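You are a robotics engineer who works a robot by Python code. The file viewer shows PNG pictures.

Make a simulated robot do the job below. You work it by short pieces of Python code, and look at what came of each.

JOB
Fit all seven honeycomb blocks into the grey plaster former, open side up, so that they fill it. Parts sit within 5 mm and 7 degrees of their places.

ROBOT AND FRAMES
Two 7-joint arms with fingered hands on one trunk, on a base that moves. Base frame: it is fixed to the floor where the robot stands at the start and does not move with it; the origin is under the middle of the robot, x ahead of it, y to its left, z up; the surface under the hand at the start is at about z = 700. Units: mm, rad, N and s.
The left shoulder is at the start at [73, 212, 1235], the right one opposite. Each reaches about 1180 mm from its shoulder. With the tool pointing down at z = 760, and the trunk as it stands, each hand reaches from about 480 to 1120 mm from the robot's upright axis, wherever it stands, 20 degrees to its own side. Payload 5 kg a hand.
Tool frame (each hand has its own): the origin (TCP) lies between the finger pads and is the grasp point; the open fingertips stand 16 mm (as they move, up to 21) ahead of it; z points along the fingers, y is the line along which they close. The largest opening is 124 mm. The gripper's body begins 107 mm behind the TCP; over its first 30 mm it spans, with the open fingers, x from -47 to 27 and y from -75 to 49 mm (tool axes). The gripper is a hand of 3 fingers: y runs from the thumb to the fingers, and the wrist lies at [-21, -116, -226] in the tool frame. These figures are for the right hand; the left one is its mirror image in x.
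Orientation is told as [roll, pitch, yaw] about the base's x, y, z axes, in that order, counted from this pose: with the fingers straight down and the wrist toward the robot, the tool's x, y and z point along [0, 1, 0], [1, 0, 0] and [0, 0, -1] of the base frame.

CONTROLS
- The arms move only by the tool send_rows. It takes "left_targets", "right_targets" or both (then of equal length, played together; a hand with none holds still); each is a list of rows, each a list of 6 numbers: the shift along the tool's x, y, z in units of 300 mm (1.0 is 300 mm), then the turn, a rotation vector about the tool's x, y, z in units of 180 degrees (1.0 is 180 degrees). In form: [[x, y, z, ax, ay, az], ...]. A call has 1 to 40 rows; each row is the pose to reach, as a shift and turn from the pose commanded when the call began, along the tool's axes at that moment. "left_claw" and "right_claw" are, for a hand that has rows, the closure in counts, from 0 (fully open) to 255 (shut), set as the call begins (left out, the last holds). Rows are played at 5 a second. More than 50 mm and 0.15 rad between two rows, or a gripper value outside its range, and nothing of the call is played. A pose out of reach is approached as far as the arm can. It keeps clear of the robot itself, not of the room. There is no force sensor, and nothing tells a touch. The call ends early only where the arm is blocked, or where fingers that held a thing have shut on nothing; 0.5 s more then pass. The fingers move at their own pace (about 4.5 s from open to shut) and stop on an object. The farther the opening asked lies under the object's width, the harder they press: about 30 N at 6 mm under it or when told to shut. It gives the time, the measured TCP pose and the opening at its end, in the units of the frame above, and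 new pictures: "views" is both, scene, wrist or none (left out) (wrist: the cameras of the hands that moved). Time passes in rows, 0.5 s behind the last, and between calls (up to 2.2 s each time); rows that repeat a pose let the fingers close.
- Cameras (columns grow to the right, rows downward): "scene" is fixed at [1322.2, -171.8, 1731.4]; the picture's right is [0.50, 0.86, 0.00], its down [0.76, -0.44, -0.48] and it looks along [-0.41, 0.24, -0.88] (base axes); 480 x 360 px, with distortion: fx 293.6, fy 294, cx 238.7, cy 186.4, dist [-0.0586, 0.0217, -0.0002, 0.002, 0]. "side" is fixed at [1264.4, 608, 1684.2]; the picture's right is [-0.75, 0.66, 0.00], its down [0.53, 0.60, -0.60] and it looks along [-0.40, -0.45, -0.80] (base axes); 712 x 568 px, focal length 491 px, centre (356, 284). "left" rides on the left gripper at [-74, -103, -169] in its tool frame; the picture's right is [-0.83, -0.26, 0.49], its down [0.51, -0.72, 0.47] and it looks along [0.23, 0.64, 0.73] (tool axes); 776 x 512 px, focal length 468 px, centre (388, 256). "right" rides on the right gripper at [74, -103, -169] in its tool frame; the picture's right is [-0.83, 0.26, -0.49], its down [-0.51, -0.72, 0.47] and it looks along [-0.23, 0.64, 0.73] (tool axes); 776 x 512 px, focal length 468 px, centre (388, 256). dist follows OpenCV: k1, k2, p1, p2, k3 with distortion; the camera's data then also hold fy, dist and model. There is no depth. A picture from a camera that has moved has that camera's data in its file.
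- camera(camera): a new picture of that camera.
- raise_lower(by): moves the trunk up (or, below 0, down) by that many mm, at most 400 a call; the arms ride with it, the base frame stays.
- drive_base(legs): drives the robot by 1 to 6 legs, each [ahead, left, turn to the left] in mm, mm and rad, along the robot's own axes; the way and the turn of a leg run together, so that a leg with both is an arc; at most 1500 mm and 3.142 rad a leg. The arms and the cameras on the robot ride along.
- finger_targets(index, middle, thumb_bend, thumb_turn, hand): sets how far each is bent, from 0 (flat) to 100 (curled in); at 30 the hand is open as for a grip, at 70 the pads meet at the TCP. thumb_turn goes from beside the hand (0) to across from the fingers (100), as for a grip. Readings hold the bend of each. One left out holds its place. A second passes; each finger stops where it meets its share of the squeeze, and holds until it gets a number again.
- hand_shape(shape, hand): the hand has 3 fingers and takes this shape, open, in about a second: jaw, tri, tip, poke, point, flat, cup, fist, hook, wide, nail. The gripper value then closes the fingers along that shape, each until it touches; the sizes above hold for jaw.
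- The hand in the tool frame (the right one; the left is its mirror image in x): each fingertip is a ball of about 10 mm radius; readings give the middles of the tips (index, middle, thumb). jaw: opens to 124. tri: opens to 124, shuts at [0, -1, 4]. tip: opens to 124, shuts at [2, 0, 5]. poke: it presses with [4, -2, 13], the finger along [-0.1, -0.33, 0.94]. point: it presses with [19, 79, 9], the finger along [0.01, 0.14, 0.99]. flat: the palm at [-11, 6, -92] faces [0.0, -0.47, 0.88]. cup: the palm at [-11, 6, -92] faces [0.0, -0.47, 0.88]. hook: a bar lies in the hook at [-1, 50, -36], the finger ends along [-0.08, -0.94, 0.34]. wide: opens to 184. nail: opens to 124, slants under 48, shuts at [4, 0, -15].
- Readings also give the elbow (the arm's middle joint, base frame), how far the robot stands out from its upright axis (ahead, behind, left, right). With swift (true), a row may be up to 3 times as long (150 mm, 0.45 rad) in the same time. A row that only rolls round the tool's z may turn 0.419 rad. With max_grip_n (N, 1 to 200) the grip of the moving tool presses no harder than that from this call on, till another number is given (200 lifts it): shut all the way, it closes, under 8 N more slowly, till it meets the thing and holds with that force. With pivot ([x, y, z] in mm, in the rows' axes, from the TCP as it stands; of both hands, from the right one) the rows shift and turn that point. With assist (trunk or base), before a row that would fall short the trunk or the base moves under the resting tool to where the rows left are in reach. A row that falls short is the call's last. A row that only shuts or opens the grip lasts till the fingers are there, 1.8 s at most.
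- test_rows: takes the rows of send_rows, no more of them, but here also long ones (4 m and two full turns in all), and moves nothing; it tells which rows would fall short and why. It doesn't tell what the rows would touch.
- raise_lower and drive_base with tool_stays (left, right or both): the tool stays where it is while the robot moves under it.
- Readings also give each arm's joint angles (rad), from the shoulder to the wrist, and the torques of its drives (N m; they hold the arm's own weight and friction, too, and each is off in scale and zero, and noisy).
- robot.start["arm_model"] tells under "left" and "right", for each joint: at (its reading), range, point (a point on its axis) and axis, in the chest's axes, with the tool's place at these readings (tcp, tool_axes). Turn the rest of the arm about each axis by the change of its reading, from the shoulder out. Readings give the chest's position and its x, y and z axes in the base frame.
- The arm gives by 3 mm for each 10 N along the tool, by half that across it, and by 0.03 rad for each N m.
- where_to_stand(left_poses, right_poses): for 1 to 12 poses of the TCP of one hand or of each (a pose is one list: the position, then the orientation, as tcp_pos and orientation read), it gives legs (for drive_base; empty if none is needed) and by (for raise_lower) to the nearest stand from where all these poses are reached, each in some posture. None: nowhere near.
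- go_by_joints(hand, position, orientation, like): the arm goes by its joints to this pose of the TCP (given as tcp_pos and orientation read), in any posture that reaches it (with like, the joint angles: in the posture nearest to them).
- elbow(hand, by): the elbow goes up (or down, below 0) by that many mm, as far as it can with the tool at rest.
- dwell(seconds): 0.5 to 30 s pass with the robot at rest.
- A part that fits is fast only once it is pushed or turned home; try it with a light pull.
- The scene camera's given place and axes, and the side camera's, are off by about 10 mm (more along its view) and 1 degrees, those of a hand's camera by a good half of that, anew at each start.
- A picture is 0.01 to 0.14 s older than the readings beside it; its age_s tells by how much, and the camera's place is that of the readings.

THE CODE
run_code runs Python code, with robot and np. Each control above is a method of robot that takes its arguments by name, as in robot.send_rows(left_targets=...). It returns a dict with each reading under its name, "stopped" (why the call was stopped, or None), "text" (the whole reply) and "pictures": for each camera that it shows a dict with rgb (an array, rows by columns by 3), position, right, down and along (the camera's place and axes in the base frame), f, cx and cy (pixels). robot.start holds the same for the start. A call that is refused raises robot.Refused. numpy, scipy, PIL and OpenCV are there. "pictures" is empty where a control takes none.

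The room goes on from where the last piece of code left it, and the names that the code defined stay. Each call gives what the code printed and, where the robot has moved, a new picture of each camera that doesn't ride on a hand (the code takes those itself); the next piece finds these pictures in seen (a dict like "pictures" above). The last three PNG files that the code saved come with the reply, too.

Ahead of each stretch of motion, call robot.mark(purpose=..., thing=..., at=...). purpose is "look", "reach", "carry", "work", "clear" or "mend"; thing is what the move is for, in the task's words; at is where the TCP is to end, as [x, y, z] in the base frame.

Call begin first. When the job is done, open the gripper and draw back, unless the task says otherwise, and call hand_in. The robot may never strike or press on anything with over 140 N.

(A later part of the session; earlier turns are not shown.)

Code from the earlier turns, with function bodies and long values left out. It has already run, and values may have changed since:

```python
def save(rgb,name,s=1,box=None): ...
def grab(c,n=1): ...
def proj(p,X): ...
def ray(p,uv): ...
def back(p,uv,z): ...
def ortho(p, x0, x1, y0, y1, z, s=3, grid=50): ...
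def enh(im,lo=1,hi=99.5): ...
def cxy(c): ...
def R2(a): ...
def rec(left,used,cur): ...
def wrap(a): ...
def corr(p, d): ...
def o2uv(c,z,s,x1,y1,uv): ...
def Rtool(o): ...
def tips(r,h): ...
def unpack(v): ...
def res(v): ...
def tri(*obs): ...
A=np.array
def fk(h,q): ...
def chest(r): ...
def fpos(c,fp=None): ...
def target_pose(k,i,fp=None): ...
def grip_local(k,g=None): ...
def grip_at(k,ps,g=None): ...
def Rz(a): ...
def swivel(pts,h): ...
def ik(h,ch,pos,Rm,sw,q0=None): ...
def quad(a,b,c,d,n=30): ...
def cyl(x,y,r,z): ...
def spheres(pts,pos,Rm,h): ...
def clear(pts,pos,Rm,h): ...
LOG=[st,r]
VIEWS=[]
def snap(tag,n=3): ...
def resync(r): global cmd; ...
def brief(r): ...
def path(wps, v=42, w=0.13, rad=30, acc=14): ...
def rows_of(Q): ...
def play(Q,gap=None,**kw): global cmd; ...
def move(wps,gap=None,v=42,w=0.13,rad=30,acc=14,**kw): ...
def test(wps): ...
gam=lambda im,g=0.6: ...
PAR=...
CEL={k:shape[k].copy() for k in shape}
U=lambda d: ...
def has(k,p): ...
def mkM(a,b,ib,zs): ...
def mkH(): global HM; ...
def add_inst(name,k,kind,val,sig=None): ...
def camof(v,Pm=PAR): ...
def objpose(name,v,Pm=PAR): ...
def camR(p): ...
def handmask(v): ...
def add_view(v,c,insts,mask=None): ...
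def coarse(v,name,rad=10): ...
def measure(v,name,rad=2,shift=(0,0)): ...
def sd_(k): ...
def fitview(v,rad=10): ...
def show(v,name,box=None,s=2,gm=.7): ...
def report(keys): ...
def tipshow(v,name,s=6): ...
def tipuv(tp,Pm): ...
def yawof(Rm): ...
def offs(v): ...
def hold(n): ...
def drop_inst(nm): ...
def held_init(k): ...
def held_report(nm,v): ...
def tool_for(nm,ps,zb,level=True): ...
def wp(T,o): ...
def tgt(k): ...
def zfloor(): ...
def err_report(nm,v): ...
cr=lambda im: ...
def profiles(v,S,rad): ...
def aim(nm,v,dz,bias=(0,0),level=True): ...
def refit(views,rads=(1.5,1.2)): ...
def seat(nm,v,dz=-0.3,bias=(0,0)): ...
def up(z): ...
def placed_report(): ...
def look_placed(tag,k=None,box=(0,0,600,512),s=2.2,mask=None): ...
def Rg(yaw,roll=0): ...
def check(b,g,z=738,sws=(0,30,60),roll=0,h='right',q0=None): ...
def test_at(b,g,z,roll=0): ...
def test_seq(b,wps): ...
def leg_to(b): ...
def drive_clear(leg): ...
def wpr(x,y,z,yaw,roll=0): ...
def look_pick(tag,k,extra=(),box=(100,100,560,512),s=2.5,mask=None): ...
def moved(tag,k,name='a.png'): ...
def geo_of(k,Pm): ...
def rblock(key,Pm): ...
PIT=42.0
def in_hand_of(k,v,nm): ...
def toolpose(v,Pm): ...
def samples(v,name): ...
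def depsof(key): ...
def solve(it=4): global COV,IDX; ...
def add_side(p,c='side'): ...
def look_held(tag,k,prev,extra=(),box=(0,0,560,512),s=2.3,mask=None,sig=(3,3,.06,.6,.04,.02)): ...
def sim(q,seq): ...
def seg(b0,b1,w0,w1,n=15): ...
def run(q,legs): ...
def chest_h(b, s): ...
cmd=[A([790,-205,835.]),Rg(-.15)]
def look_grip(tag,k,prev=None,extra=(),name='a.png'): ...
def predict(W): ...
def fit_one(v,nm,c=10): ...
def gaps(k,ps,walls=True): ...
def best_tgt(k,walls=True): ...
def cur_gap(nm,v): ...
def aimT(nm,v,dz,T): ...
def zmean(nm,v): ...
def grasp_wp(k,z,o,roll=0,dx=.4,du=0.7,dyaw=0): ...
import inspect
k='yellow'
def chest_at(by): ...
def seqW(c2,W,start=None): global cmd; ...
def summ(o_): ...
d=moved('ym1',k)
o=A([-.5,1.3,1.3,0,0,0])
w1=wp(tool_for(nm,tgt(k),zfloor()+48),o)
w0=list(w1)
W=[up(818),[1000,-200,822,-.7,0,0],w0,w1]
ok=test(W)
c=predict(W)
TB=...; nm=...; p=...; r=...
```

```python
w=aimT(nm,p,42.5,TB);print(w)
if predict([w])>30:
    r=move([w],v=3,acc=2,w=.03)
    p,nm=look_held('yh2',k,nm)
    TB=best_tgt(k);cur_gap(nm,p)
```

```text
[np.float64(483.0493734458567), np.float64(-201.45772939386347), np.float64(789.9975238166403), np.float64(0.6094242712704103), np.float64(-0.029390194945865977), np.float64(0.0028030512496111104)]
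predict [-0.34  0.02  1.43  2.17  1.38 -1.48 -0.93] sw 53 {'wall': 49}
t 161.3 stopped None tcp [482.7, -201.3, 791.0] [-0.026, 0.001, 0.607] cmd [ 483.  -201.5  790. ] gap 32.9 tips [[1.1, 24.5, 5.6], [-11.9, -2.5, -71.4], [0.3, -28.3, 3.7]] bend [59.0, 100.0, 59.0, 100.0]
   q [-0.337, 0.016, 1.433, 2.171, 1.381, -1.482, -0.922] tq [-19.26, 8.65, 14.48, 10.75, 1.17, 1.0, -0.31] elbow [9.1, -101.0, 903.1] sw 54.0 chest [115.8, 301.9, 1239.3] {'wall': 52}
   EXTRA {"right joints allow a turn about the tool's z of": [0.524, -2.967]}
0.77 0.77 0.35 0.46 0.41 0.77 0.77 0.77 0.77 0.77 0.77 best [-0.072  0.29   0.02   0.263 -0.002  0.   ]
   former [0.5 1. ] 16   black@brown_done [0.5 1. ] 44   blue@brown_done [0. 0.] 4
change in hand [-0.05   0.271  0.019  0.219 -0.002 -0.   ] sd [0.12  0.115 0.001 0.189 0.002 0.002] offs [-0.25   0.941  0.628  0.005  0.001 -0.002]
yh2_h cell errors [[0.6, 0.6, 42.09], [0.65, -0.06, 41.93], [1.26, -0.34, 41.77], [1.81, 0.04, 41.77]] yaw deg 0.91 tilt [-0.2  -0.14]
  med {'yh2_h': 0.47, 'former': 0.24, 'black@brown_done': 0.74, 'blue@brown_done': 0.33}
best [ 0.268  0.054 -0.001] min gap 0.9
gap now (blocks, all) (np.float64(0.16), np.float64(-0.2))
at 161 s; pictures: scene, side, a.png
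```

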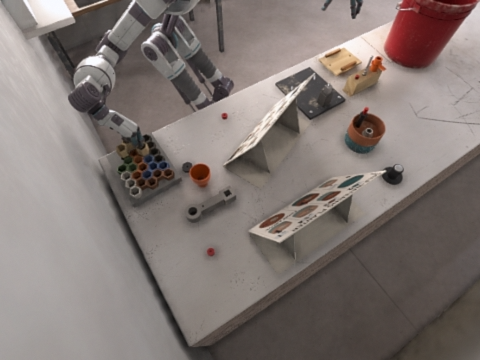

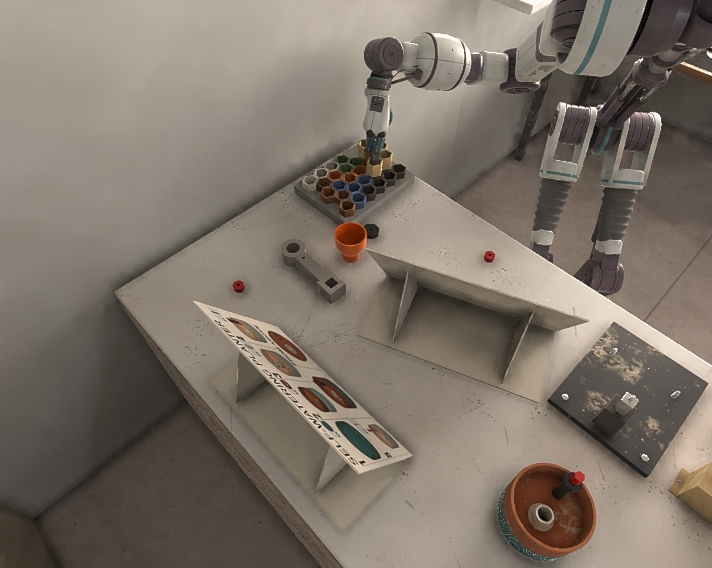

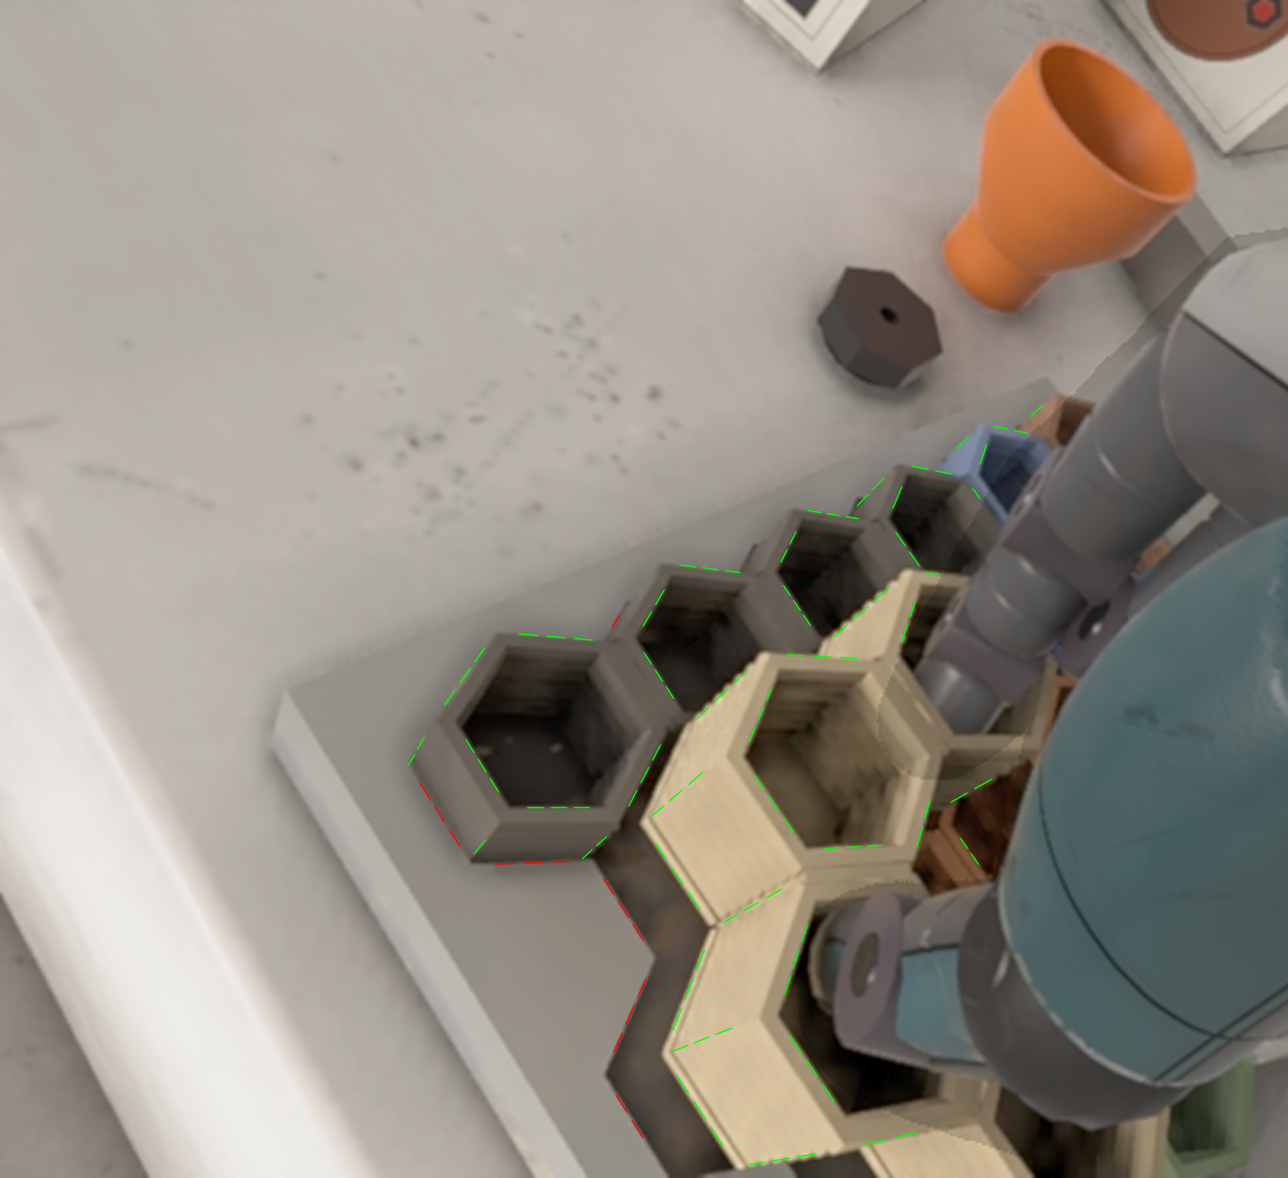

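```python
wa=aimT(nm,p,41.3,TB);wb=aimT(nm,p,21,TB)
Q=path([wa,wb],3.5,.03,.3,1.2);print(Q.round(3))
r=play(Q)
p,nm=look_held('yh3',k,nm)
TB=best_tgt(k);cur_gap(nm,p)
```

```text
[[ 482.751 -201.447  789.656    0.6     -0.029    0.005]
 [ 482.496 -201.439  788.009    0.593   -0.03     0.007]
 [ 482.496 -201.439  784.866    0.593   -0.03     0.007]
 [ 482.496 -201.439  781.724    0.593   -0.03     0.007]
 [ 482.496 -201.439  778.581    0.593   -0.03     0.007]
 [ 482.496 -201.439  775.439    0.593   -0.03     0.007]
 [ 482.496 -201.439  772.297    0.593   -0.03     0.007]
 [ 482.496 -201.439  770.142    0.593   -0.03     0.007]
 [ 482.496 -201.439  769.064    0.593   -0.03     0.007]]
t 163.3 stopped None tcp [481.3, -200.3, 770.2] [-0.03, 0.009, 0.597] cmd [ 482.5 -201.4  769.1] gap 32.8 tips [[1.1, 24.5, 5.6], [-11.9, -2.5, -71.4], [0.3, -28.3, 3.7]] bend [59.0, 100.0, 59.0, 100.0]
   q [-0.326, 0.0, 1.405, 2.155, 1.346, -1.457, -0.944] tq [-19.32, 9.19, 14.54, 11.58, 1.24, 0.92, -0.34] elbow [3.4, -91.3, 898.4] sw 54.0 chest [115.8, 301.8, 1239.3] {'wall': 54}
   EXTRA {"right joints allow a turn about the tool's z of": [0.349, -3.142]}
0.87 0.87 best [-0.018  0.015  0.    -0.005 -0.     0.   ]
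   former [0.5 0. ] 16   black@brown_done [0.5 0. ] 44   blue@brown_done [0. 0.] 4
change in hand [-0.031  0.018  0.     0.03  -0.001  0.   ] sd [0.117 0.115 0.001 0.18  0.002 0.002] offs [-1.038  1.123  1.142 -0.001  0.002  0.005]
yh3_h cell errors [[-0.77, 0.22, 21.38], [-0.74, -0.04, 21.46], [-0.51, -0.15, 21.7], [-0.29, -0.0, 21.87]] yaw deg 0.36 tilt [0.07 0.34]
  med {'yh3_h': 0.46, 'former': 0.34, 'black@brown_done': 0.73, 'blue@brown_done': 0.78}
best [ 0.257  0.038 -0.001] min gap 0.9
gap now (blocks, all) (np.float64(1.23), np.float64(0.15))
at 163 s; pictures: scene, side, a.png
```

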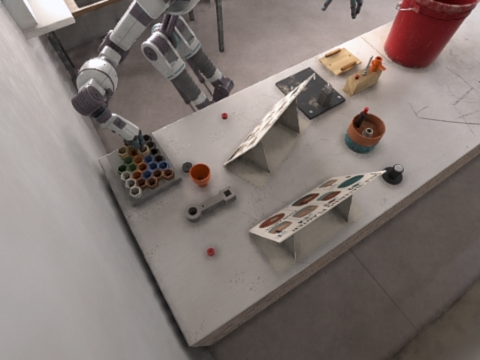

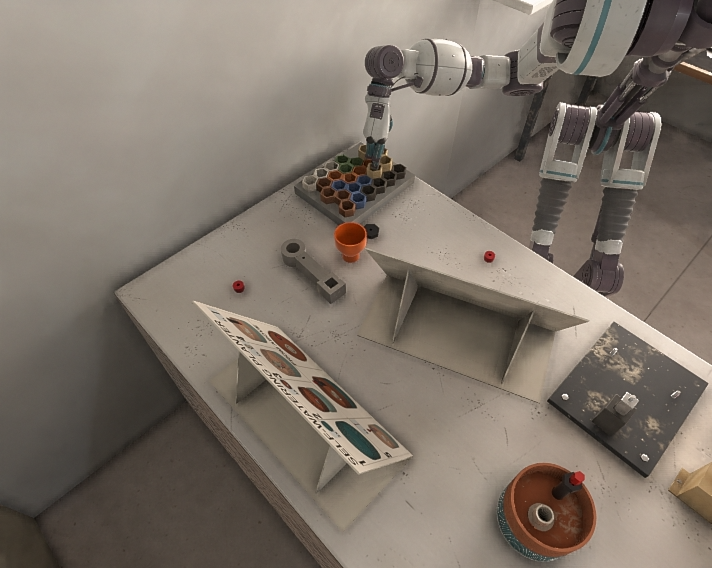

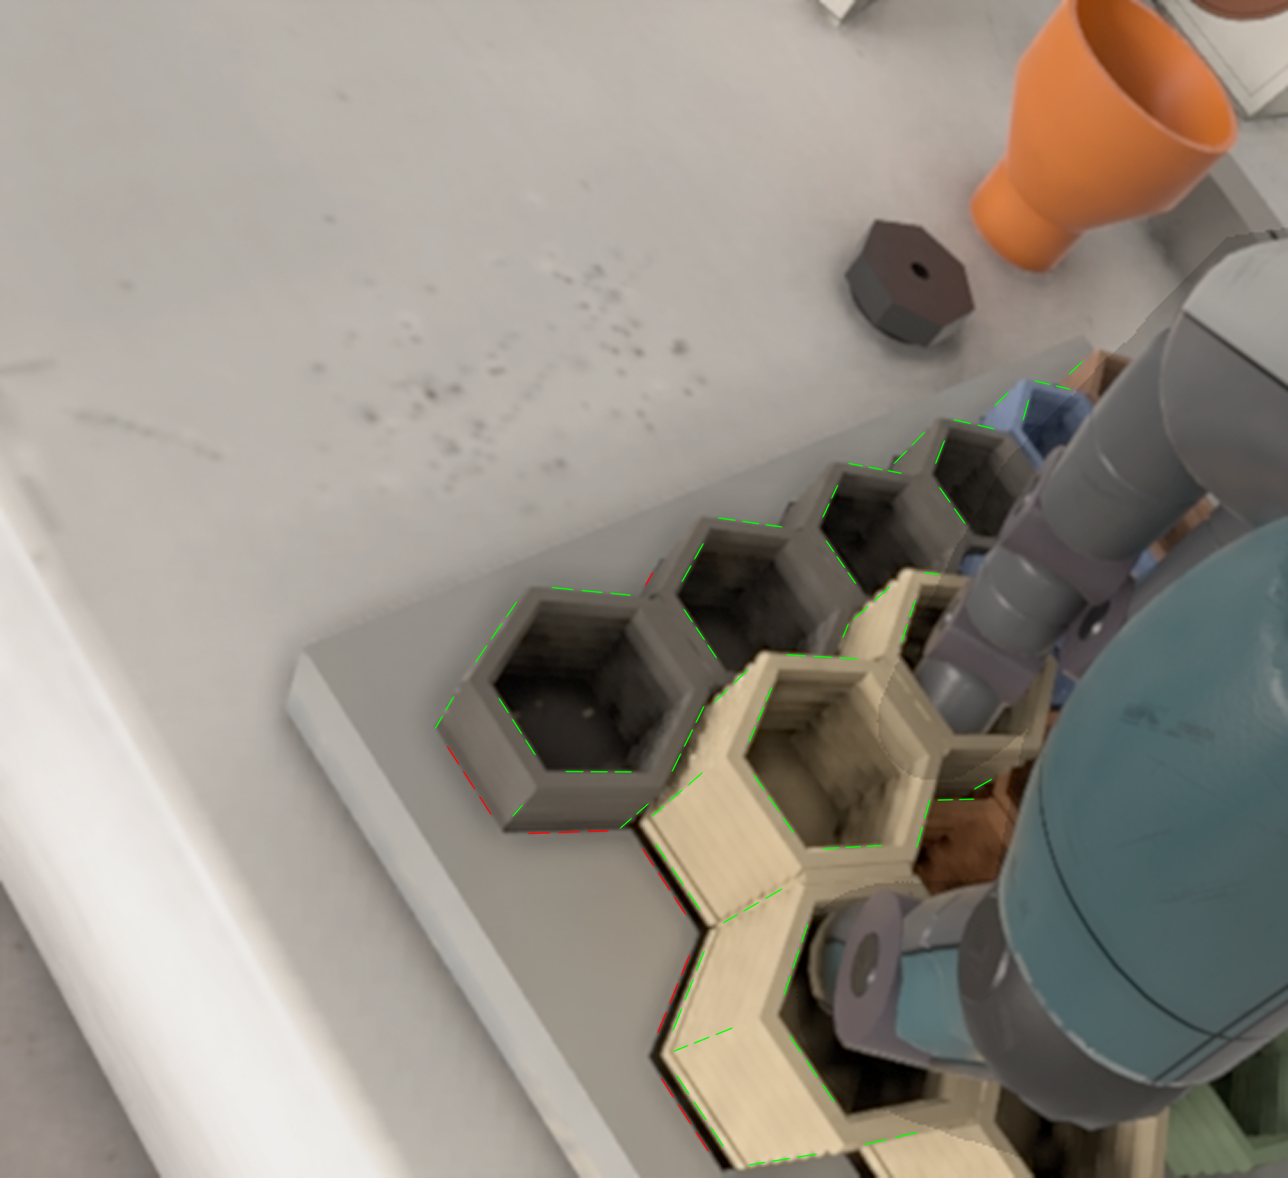

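```python
T2=TB+A([.25,0,0])
wa=aimT(nm,p,19.6,T2);wb=aimT(nm,p,13,T2)
Q=path([wa,wb],3,.03,.4,1.3);print(Q.round(3))
r=play(Q)
p,nm=look_held('yh4',k,nm)
cur_gap(nm,p);print(zmean(nm,p))
```

```text
[[ 483.01  -201.533  768.141    0.59    -0.028    0.005]
 [ 483.576 -201.638  766.153    0.586   -0.025    0.003]
 [ 483.576 -201.638  763.705    0.586   -0.025    0.003]
 [ 483.576 -201.638  761.583    0.586   -0.025    0.003]
 [ 483.576 -201.638  760.522    0.586   -0.025    0.003]]
t 164.8 stopped None tcp [481.5, -199.9, 761.8] [-0.026, 0.005, 0.59] cmd [ 483.6 -201.6  760.5] gap 32.9 tips [[1.1, 24.5, 5.6], [-11.9, -2.5, -71.4], [0.3, -28.3, 3.7]] bend [59.0, 100.0, 59.0, 100.0]
   q [-0.309, -0.007, 1.403, 2.143, 1.335, -1.456, -0.951] tq [-18.66, 10.01, 14.13, 11.2, 0.86, 1.45, -0.44] elbow [9.4, -83.2, 890.5] sw 53.0 chest [115.6, 302.2, 1239.0] {'wall': 54}
   EXTRA {"right joints allow a turn about the tool's z of": [0.349, -3.142]}
0.81 0.81 best [ 0.226  0.118 -0.002 -0.303 -0.04   0.005]
   former [-1.  0.] 16   black@brown_done [-0.5  0. ] 43   orange@brown_done [0. 0.] 4   blue@brown_done [0. 0.] 4
change in hand [ 0.241  0.117 -0.002 -0.332 -0.04   0.005] sd [0.14  0.122 0.001 0.222 0.003 0.002] offs [-0.928  1.454  1.845 -0.001  0.001  0.004]
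yh4_h cell errors [[1.47, -0.78, 13.2], [1.46, -0.61, 12.53], [1.29, -0.52, 13.55], [1.13, -0.59, 15.23]] yaw deg -0.23 tilt [-1.06  2.05]
  med {'yh4_h': 0.35, 'former': 0.22, 'black@brown_done': 1.08, 'blue@brown_done': 1.77}
gap now (blocks, all) (np.float64(-0.07), np.float64(-0.26))
(np.float64(13.628207109571235), np.float64(2.310858041229155))
at 165 s; pictures: scene, side, a.png
```

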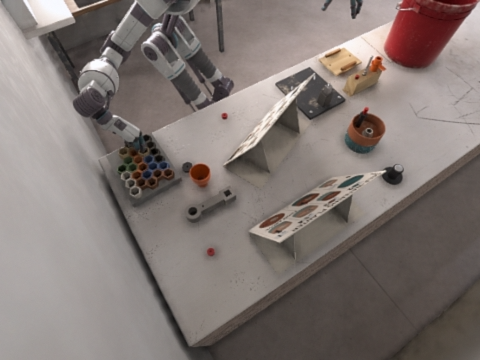

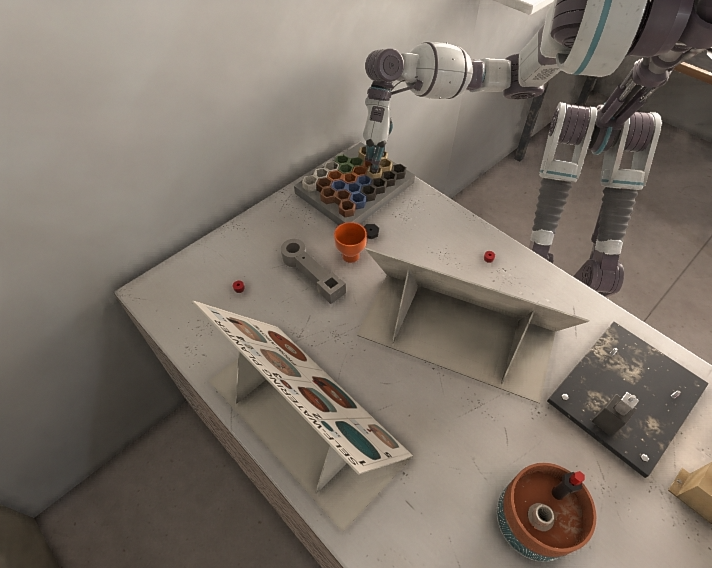

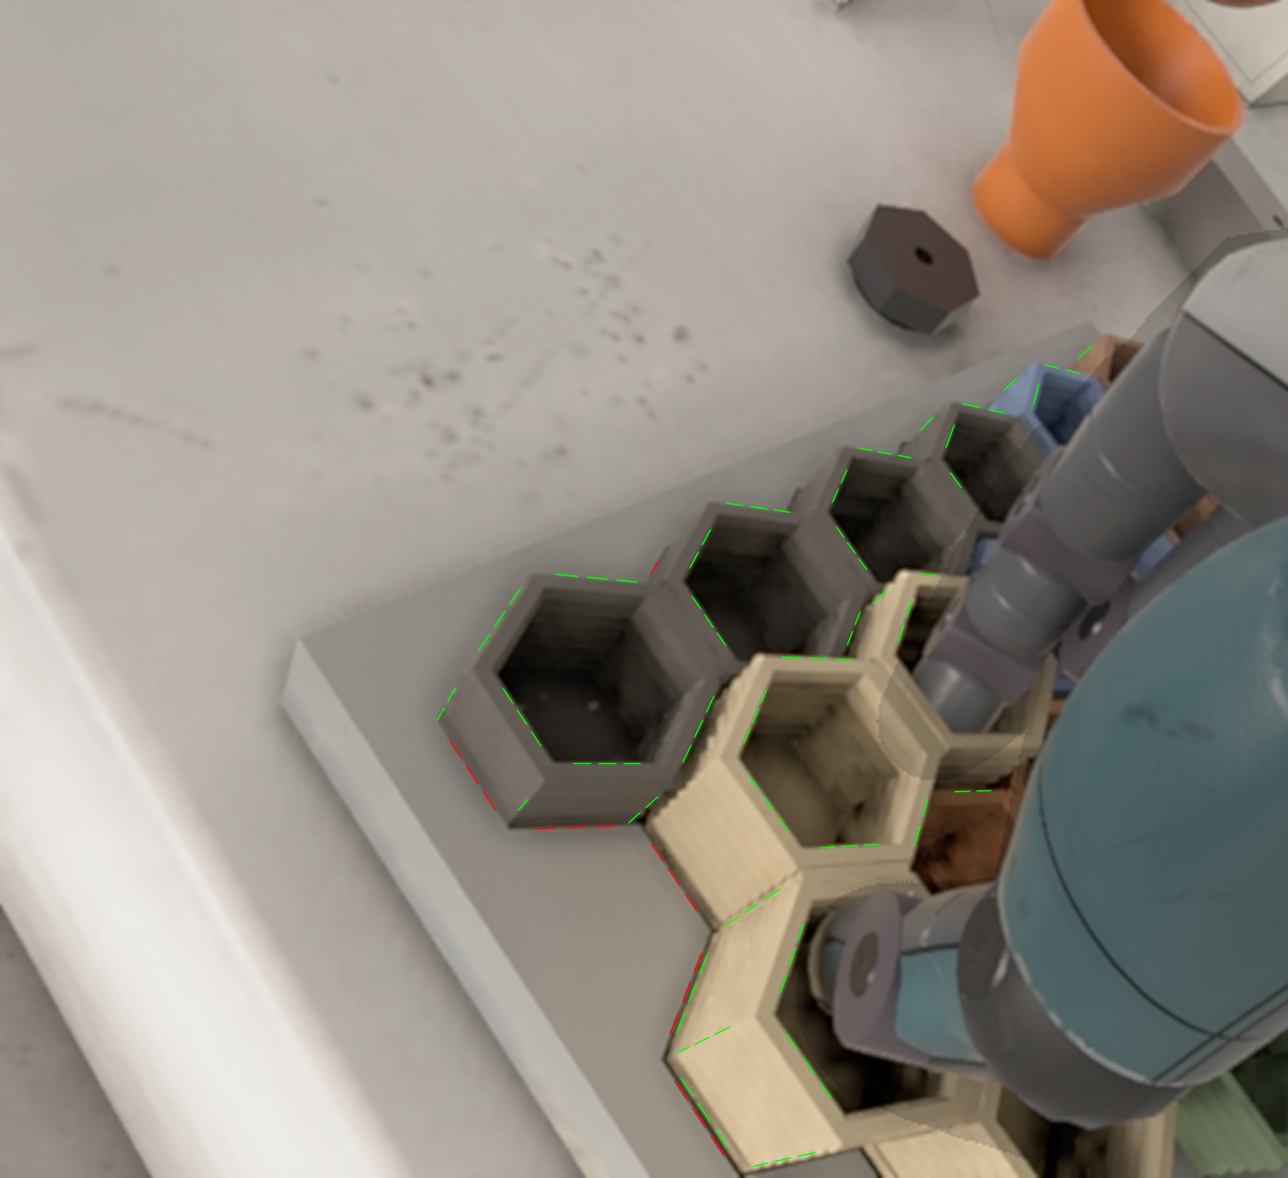

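```python
show(p,'a.png',(260,380,620,512),4)
v=add_side(p);refit([v]);show(v,'b.png',(330,125,420,200),12)
t,Rm=objpose(nm,p)
hexv=A([[np.cos(a),np.sin(a)] for a in np.radians(np.arange(30,390,60))])*20/np.cos(np.pi/6)
for c in CEL[k]:
    print(c,[(round(float((t+Rm@np.r_[c*PIT+h,0])[2]-zfloor()),1)) for h in hexv])
print(PAR['geo'])
print([ (x['t'],x['right_joint torques']) for x in LOG[-5:]])
```

```text
[0. 0.] [13.3, 14.1, 13.9, 13.1, 12.3, 12.4]
[1. 0.] [12.6, 13.4, 13.3, 12.4, 11.7, 11.8]
[1.5   0.866] [13.7, 14.4, 14.3, 13.4, 12.7, 12.8]
[1.    1.732] [15.3, 16.1, 16.0, 15.1, 14.4, 14.5]
[ 42.003   0.982   4.672  39.925 699.822  30.035  12.02   -0.063]
[(154.8, [29.65, 30.94, 5.51, 15.91, -0.7, 0.91, -0.36]), (160.3, [-20.93, 9.64, 14.59, 10.97, 1.14, 0.79, -0.25]), (161.3, [-19.26, 8.65, 14.48, 10.75, 1.17, 1.0, -0.31]), (163.3, [-19.32, 9.19, 14.54, 11.58, 1.24, 0.92, -0.34]), (164.8, [-18.66, 10.01, 14.13, 11.2, 0.86, 1.45, -0.44])]
at 165 s; pictures: a.png, b.png
```

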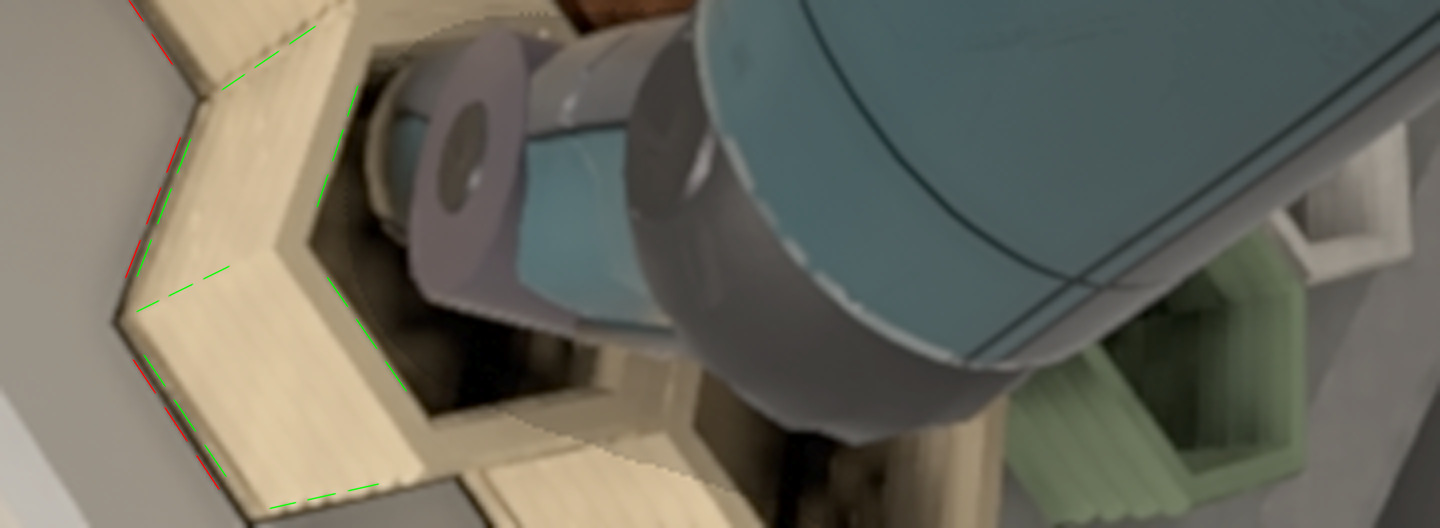

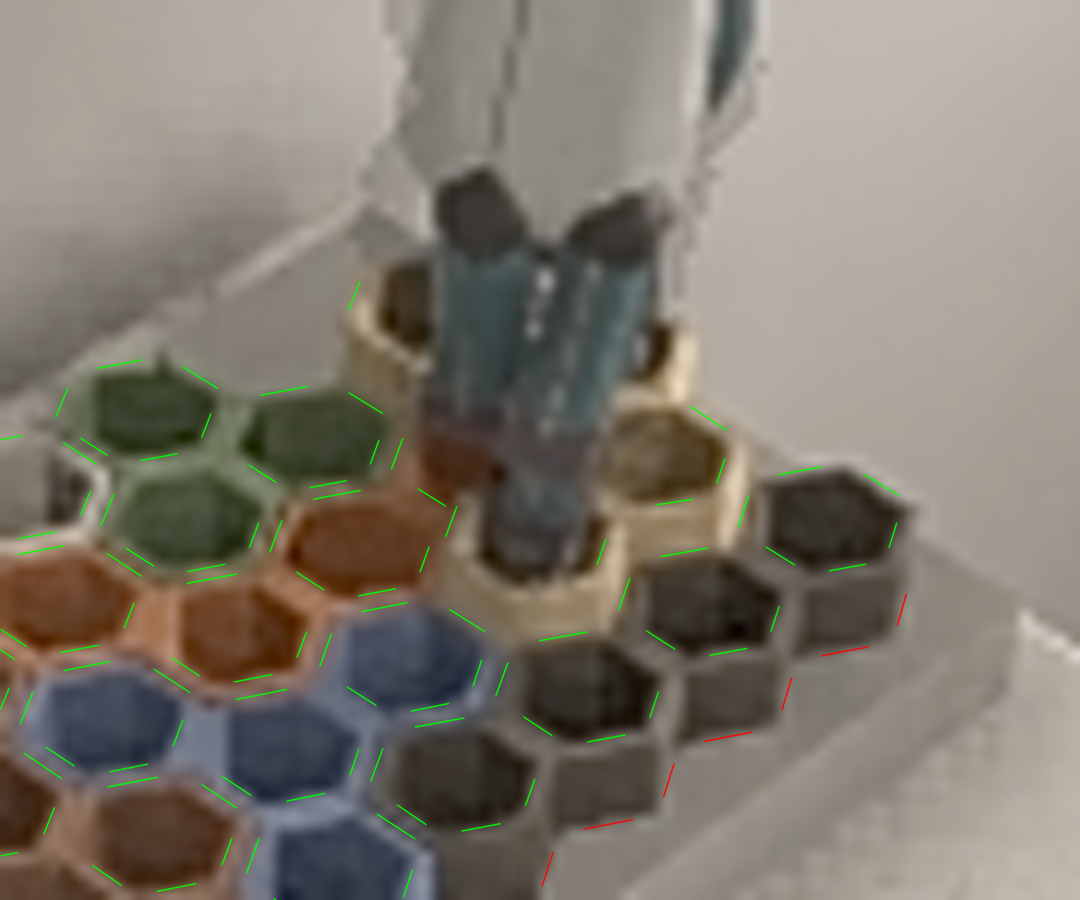

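```python
wb=aimT(nm,p,8,TB);print(A(wb))
r=move([wb],v=3,acc=1.5,w=.02)
p,nm=look_held('yh5',k,nm)
cur_gap(nm,p);print(zmean(nm,p))
```

```text
[ 483.136 -202.253  755.135    0.59     0.015   -0.002]
t 166.0 stopped None tcp [481.8, -200.1, 759.8] [0.011, 0.003, 0.593] cmd [ 483.1 -202.3  755.1] gap 32.9 tips [[1.1, 24.5, 5.6], [-11.9, -2.5, -71.4], [1.9, -28.0, 4.1]] bend [59.0, 100.0, 59.0, 100.0]
   q [-0.312, 0.007, 1.396, 2.119, 1.354, -1.47, -0.941] tq [-19.35, 10.31, 14.32, 8.8, -0.13, 1.99, -0.53] elbow [10.9, -89.6, 887.9] sw 54.0 chest [114.6, 302.8, 1239.8] {'wall': 48}
   EXTRA {"right joints allow a turn about the tool's z of": [0.349, -2.967]}
0.8 0.82 best [-0.409  0.63  -0.011  0.584 -0.092  0.015]
   former [1.5 0.5] 16   black@brown_done [ 2. -1.] 44   orange@brown_done [0. 0.] 5   blue@brown_done [0. 0.] 4
change in hand [-0.25   0.559 -0.011  0.383 -0.094  0.013] sd [0.237 0.125 0.002 0.286 0.004 0.007] offs [-0.558  2.695  2.579 -0.006  0.001  0.002]
yh5_h cell errors [[1.7, -1.77, 8.5], [1.69, -1.26, 7.01], [1.12, -0.89, 9.66], [0.55, -1.02, 13.8]] yaw deg -0.69 tilt [-2.37  5.2 ]
  med {'yh5_h': 0.33, 'former': 0.67, 'black@brown_done': 1.43, 'orange@brown_done': 0.31, 'blue@brown_done': 1.49}
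gap now (blocks, all) (np.float64(-0.2), np.float64(-0.71))
(np.float64(9.744061971204815), np.float64(5.718823271694909))
at 166 s; pictures: scene, side, a.png
```

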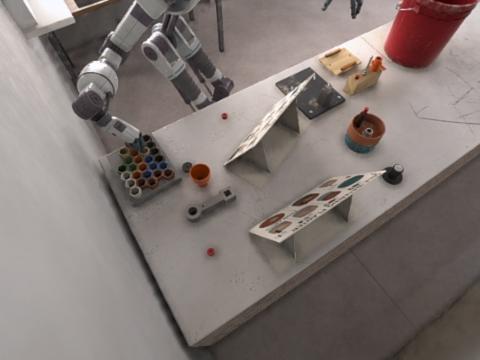

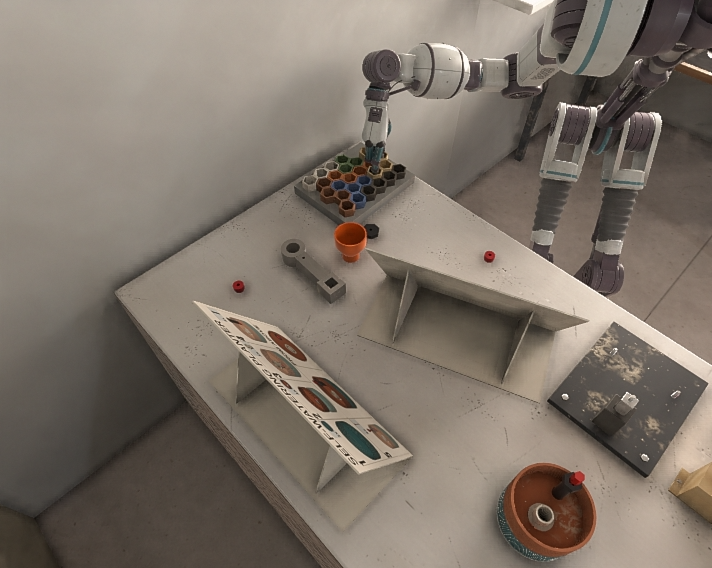

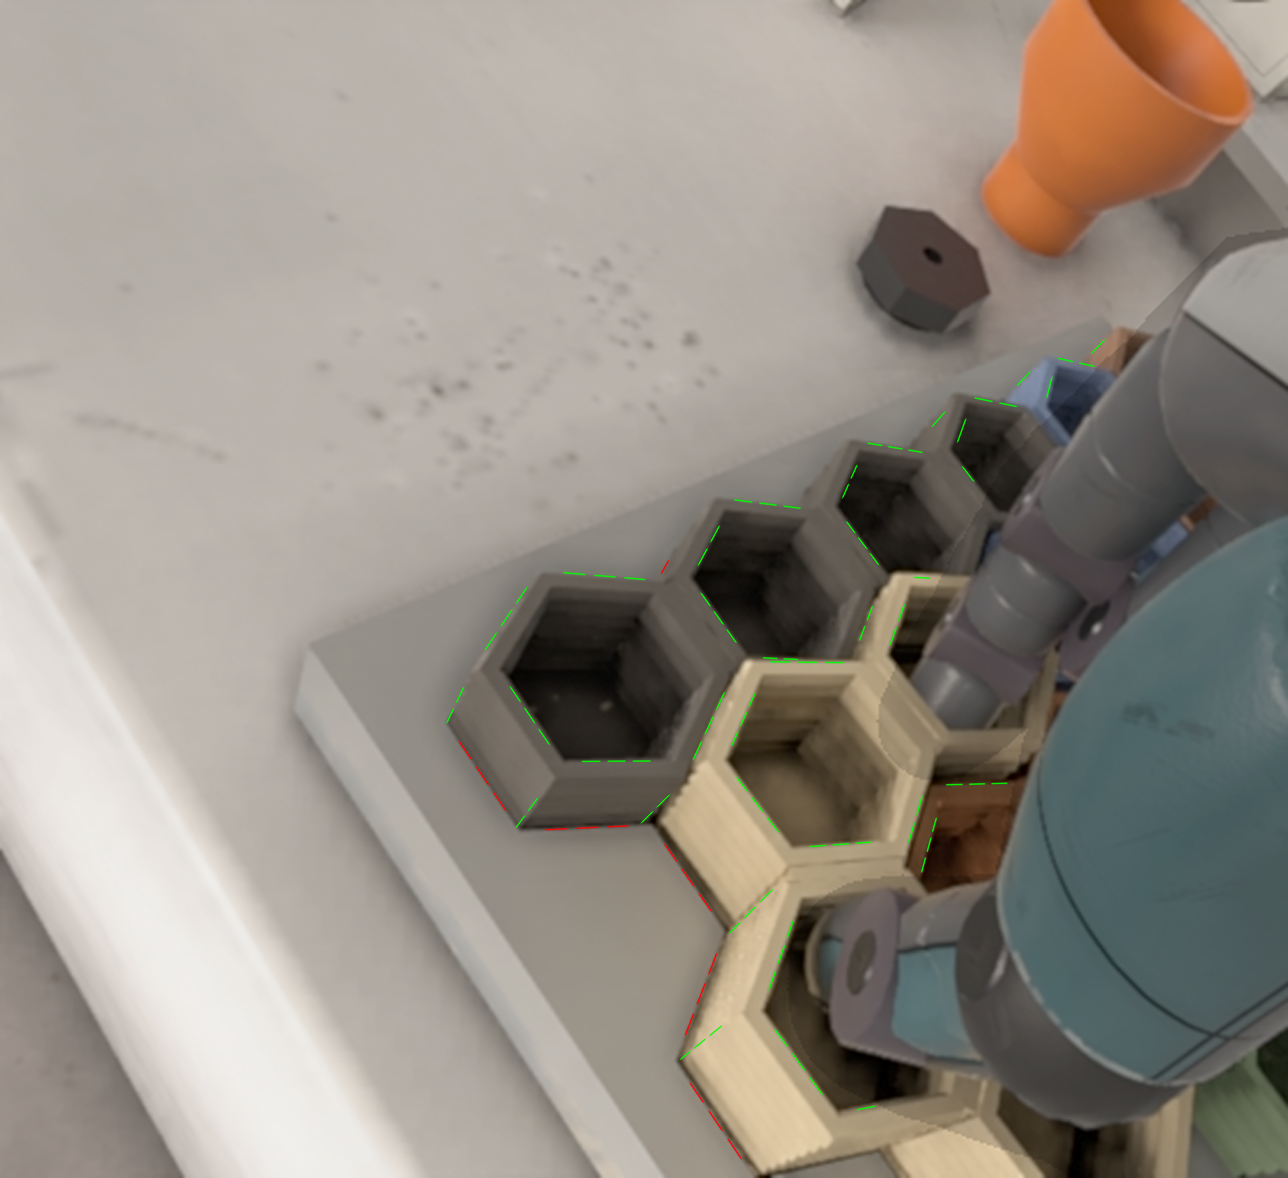

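```python
t,Rm=objpose(nm,p)
for c in CEL[k]:
    print(c,[(round(float((t+Rm@np.r_[c*PIT+h,0])[2]-zfloor()),1)) for h in hexv])
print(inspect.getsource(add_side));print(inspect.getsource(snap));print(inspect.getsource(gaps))
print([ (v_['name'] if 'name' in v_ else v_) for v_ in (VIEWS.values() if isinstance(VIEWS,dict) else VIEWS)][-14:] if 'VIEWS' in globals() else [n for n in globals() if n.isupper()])
show(p,'a.png',(260,380,620,512),4)
```

```text
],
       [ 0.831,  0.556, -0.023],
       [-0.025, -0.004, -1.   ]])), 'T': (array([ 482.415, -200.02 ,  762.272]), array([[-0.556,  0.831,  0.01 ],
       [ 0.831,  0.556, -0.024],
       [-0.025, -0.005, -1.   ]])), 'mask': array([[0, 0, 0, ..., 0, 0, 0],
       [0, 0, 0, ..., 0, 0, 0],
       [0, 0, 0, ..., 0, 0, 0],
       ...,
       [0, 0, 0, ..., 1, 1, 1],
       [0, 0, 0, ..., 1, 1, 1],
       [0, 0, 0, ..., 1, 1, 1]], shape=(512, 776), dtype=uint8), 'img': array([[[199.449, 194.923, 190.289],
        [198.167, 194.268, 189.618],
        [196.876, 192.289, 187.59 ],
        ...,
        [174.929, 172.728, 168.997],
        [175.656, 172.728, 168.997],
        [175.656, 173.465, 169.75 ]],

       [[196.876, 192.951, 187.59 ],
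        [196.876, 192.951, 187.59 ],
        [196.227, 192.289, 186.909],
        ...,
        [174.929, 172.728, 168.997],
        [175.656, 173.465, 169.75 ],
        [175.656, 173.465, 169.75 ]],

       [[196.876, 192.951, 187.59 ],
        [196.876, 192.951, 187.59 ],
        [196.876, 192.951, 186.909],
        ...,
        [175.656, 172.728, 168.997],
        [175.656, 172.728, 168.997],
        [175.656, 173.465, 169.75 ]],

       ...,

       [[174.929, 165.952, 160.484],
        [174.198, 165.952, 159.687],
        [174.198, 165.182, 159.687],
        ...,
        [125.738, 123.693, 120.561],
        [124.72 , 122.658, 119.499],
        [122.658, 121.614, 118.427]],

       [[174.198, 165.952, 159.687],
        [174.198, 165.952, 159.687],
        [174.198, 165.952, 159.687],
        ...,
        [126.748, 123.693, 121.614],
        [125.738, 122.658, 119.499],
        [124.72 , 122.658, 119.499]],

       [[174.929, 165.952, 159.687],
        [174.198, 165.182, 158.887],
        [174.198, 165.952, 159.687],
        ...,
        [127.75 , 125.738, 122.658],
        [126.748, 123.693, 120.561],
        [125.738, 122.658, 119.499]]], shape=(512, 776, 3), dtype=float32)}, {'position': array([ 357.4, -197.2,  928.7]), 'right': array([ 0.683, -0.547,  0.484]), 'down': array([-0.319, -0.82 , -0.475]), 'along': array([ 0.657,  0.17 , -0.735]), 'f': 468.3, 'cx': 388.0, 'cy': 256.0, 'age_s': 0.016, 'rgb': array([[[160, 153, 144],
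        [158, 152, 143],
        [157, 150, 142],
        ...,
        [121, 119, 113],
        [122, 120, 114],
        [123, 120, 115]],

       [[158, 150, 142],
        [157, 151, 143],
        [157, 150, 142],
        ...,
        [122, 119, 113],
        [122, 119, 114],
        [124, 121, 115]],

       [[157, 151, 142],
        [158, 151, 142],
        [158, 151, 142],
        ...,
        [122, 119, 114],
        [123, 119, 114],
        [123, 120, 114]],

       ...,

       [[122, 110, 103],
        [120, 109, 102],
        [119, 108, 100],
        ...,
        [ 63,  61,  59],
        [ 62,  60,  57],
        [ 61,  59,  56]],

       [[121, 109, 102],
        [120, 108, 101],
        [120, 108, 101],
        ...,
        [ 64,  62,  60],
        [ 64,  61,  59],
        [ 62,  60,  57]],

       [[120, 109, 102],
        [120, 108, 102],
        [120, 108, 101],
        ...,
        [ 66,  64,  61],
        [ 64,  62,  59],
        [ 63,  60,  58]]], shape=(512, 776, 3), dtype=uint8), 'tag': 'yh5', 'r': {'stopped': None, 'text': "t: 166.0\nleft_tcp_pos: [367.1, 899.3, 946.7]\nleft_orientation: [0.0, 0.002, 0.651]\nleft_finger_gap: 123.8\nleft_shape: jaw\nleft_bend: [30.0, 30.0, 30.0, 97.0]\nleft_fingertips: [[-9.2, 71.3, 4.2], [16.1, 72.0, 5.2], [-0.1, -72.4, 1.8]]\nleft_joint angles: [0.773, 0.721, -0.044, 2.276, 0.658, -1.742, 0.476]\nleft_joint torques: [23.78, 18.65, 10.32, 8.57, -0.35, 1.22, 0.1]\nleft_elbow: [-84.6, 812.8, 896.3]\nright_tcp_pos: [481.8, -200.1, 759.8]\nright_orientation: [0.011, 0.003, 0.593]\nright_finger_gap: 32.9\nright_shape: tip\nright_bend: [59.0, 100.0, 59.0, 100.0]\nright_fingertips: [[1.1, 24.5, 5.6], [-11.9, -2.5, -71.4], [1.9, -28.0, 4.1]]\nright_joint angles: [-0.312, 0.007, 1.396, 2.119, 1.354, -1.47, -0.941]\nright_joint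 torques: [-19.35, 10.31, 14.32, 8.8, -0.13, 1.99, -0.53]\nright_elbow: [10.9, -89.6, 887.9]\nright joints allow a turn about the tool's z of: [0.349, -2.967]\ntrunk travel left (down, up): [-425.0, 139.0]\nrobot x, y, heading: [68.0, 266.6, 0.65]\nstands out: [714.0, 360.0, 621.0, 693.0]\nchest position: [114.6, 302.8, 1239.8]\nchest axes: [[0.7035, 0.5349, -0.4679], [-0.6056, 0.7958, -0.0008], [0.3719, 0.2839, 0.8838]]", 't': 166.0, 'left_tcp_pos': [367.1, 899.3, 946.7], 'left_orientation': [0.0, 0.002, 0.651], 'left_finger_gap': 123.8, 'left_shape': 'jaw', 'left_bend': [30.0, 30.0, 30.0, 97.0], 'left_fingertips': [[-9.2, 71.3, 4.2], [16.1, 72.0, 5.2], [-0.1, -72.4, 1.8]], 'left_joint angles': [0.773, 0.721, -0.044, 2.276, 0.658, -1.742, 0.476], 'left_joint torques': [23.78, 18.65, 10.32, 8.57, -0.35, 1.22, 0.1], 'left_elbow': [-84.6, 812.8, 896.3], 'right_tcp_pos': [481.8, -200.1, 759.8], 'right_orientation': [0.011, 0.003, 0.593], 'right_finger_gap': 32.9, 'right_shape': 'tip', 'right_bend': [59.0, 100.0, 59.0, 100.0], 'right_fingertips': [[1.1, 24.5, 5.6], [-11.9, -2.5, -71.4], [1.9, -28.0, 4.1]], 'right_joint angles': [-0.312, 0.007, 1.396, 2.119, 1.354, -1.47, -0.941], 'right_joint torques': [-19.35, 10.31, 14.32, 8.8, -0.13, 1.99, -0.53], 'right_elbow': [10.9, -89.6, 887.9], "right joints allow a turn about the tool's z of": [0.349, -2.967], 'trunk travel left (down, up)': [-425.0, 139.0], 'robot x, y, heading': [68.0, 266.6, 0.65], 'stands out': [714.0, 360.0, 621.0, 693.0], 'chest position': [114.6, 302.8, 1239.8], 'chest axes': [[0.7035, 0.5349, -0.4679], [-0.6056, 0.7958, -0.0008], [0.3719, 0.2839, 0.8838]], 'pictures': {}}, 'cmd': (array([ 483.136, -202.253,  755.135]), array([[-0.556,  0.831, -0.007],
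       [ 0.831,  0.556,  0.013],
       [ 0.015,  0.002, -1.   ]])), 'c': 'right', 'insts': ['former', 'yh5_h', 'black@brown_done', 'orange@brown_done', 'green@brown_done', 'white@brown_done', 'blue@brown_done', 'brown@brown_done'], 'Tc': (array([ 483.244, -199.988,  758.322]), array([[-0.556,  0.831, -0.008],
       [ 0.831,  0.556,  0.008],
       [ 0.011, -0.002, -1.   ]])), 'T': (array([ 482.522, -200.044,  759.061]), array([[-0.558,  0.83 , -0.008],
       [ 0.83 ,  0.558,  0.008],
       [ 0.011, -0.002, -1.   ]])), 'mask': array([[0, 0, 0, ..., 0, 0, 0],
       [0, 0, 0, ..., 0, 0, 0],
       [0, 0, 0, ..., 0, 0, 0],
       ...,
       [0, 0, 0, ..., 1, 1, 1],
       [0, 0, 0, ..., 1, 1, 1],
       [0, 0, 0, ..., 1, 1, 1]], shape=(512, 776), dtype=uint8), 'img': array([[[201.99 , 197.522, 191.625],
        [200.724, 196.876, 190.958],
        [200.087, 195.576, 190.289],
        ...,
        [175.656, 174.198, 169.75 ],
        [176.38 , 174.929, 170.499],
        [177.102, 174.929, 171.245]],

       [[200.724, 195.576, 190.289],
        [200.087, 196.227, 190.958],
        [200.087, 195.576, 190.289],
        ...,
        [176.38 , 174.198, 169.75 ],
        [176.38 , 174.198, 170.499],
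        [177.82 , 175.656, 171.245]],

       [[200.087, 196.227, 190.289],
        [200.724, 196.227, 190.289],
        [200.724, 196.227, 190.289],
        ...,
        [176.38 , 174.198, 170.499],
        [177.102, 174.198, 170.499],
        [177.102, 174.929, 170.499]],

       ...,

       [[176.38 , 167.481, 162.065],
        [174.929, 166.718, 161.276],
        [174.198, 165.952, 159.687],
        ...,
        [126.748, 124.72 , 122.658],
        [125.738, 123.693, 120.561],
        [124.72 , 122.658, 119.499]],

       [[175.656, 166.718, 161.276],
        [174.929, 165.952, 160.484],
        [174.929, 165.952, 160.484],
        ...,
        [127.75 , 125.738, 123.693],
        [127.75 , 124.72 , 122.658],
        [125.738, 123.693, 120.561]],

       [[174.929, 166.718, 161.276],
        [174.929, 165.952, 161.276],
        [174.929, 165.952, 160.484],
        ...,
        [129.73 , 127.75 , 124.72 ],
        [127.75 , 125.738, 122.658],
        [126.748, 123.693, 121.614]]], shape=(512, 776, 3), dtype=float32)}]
at 166 s; pictures: a.png
```

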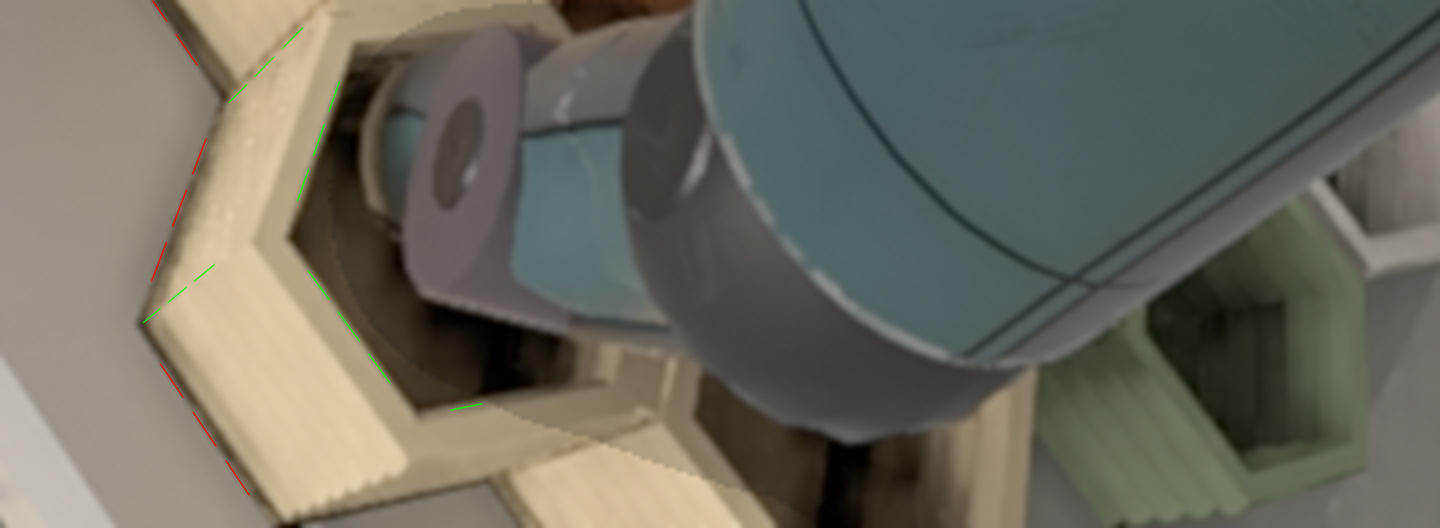

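```python
import cv2
for c in CEL[k]:
    print(c,[(round(float((t+Rm@np.r_[c*PIT+h,0])[2]-zfloor()),1)) for h in hexv])
keys=list(VIEWS.keys())[-12:];print(keys)
sk=[x for x in VIEWS if VIEWS[x]['c']=='side'][-8:];print(sk)
def shift(a,b,box):
    x0,y0,x1,y1=box;f=lambda im:cv2.GaussianBlur(im.astype(np.float32).mean(2),(0,0),.8)
    A_=f(a)[y0:y1,x0:x1];B_=f(b)[y0:y1,x0:x1]
    gy,gx=np.gradient((A_+B_)/2);M=np.c_[gx.ravel(),gy.ravel(),A_.ravel(),np.ones(A_.size)]
    return -np.linalg.lstsq(M,(B_-A_).ravel(),rcond=None)[0][:2]
for s_ in sk:
    print(s_,[shift(VIEWS[sk[-5]]['rgb'],VIEWS[s_]['rgb'],b).round(2) for b in [(290,178,303,200),(330,216,360,226),(407,165,420,190),(335,235,368,262)]])
```

```text
[0. 0.] [8.9, 10.7, 10.3, 8.1, 6.3, 6.7]
[1. 0.] [7.4, 9.2, 8.8, 6.6, 4.9, 5.2]
[1.5   0.866] [10.0, 11.8, 11.4, 9.3, 7.5, 7.9]
[1.    1.732] [14.2, 16.0, 15.6, 13.4, 11.6, 12.0]
Traceback (most recent call last):
  File "code86", line 4, in <module>
    keys=list(VIEWS.keys())[-12:];print(keys)
              ^^^^^^^^^^
AttributeError: 'list' object has no attribute 'keys'
at 166 s; pictures: none, as the robot has not moved
```

```python
SV=[x for x in VIEWS if x['c']=='side'][-7:]
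def shift(a,b,box):
    x0,y0,x1,y1=box;f=lambda im:cv2.GaussianBlur(im.astype(np.float32).mean(2),(0,0),.8)
    A_=f(a)[y0:y1,x0:x1];B_=f(b)[y0:y1,x0:x1]
    gy,gx=np.gradient((A_+B_)/2);M=np.c_[gx.ravel(),gy.ravel(),A_.ravel(),np.ones(A_.size)]
    return -np.linalg.lstsq(M,(B_-A_).ravel(),rcond=None)[0][:2]
for s_ in SV:
    print(s_['tag'],[shift(SV[-4]['rgb'],s_['rgb'],b).round(2) for b in [(290,178,303,200),(330,216,360,226),(407,165,420,190),(335,235,368,262)]])
print([x['tag'] for x in VIEWS][-10:])
```

```text
['brown_down', 'brown_done', 'yp1', 'ym1', 'yg1', 'yh1', 'yh2', 'yh3', 'yh4', 'yh5']
at 166 s; pictures: none, as the robot has not moved
```

```python
dn=[n for n,x in globals().items() if isinstance(x,dict) and 'yh3_side' in x];print(dn)
VD=globals()[dn[0]]
for tg in ['brown_done_side','yh1_side','yh2_side','yh4_side','yh5_side']:
    print(tg,[shift(VD['yh3_side']['rgb'],VD[tg]['rgb'],b).round(2) for b in [(290,178,303,200),(330,216,360,226),(407,165,420,190),(335,235,368,262)]])
```

```text
['VW']
brown_done_side [array([-0.16, -0.03]), array([0.05, 0.05]), array([-1.36, -0.84]), array([0.04, 0.16])]
yh1_side [array([0.02, 0.05]), array([-0.01,  0.  ]), array([-0.24, -0.18]), array([ 0.02, -0.01])]
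yh2_side [array([-0.01,  0.06]), array([-0.01, -0.01]), array([-0.2 , -0.14]), array([ 0.02, -0.01])]
yh4_side [array([ 0.01, -0.03]), array([-0.03, -0.02]), array([-0.11, -0.12]), array([-0.  ,  0.01])]
yh5_side [array([ 0.05, -0.05]), array([-0.  , -0.04]), array([-0.17, -0.15]), array([-0.01, -0.01])]
at 166 s; pictures: none, as the robot has not moved
```

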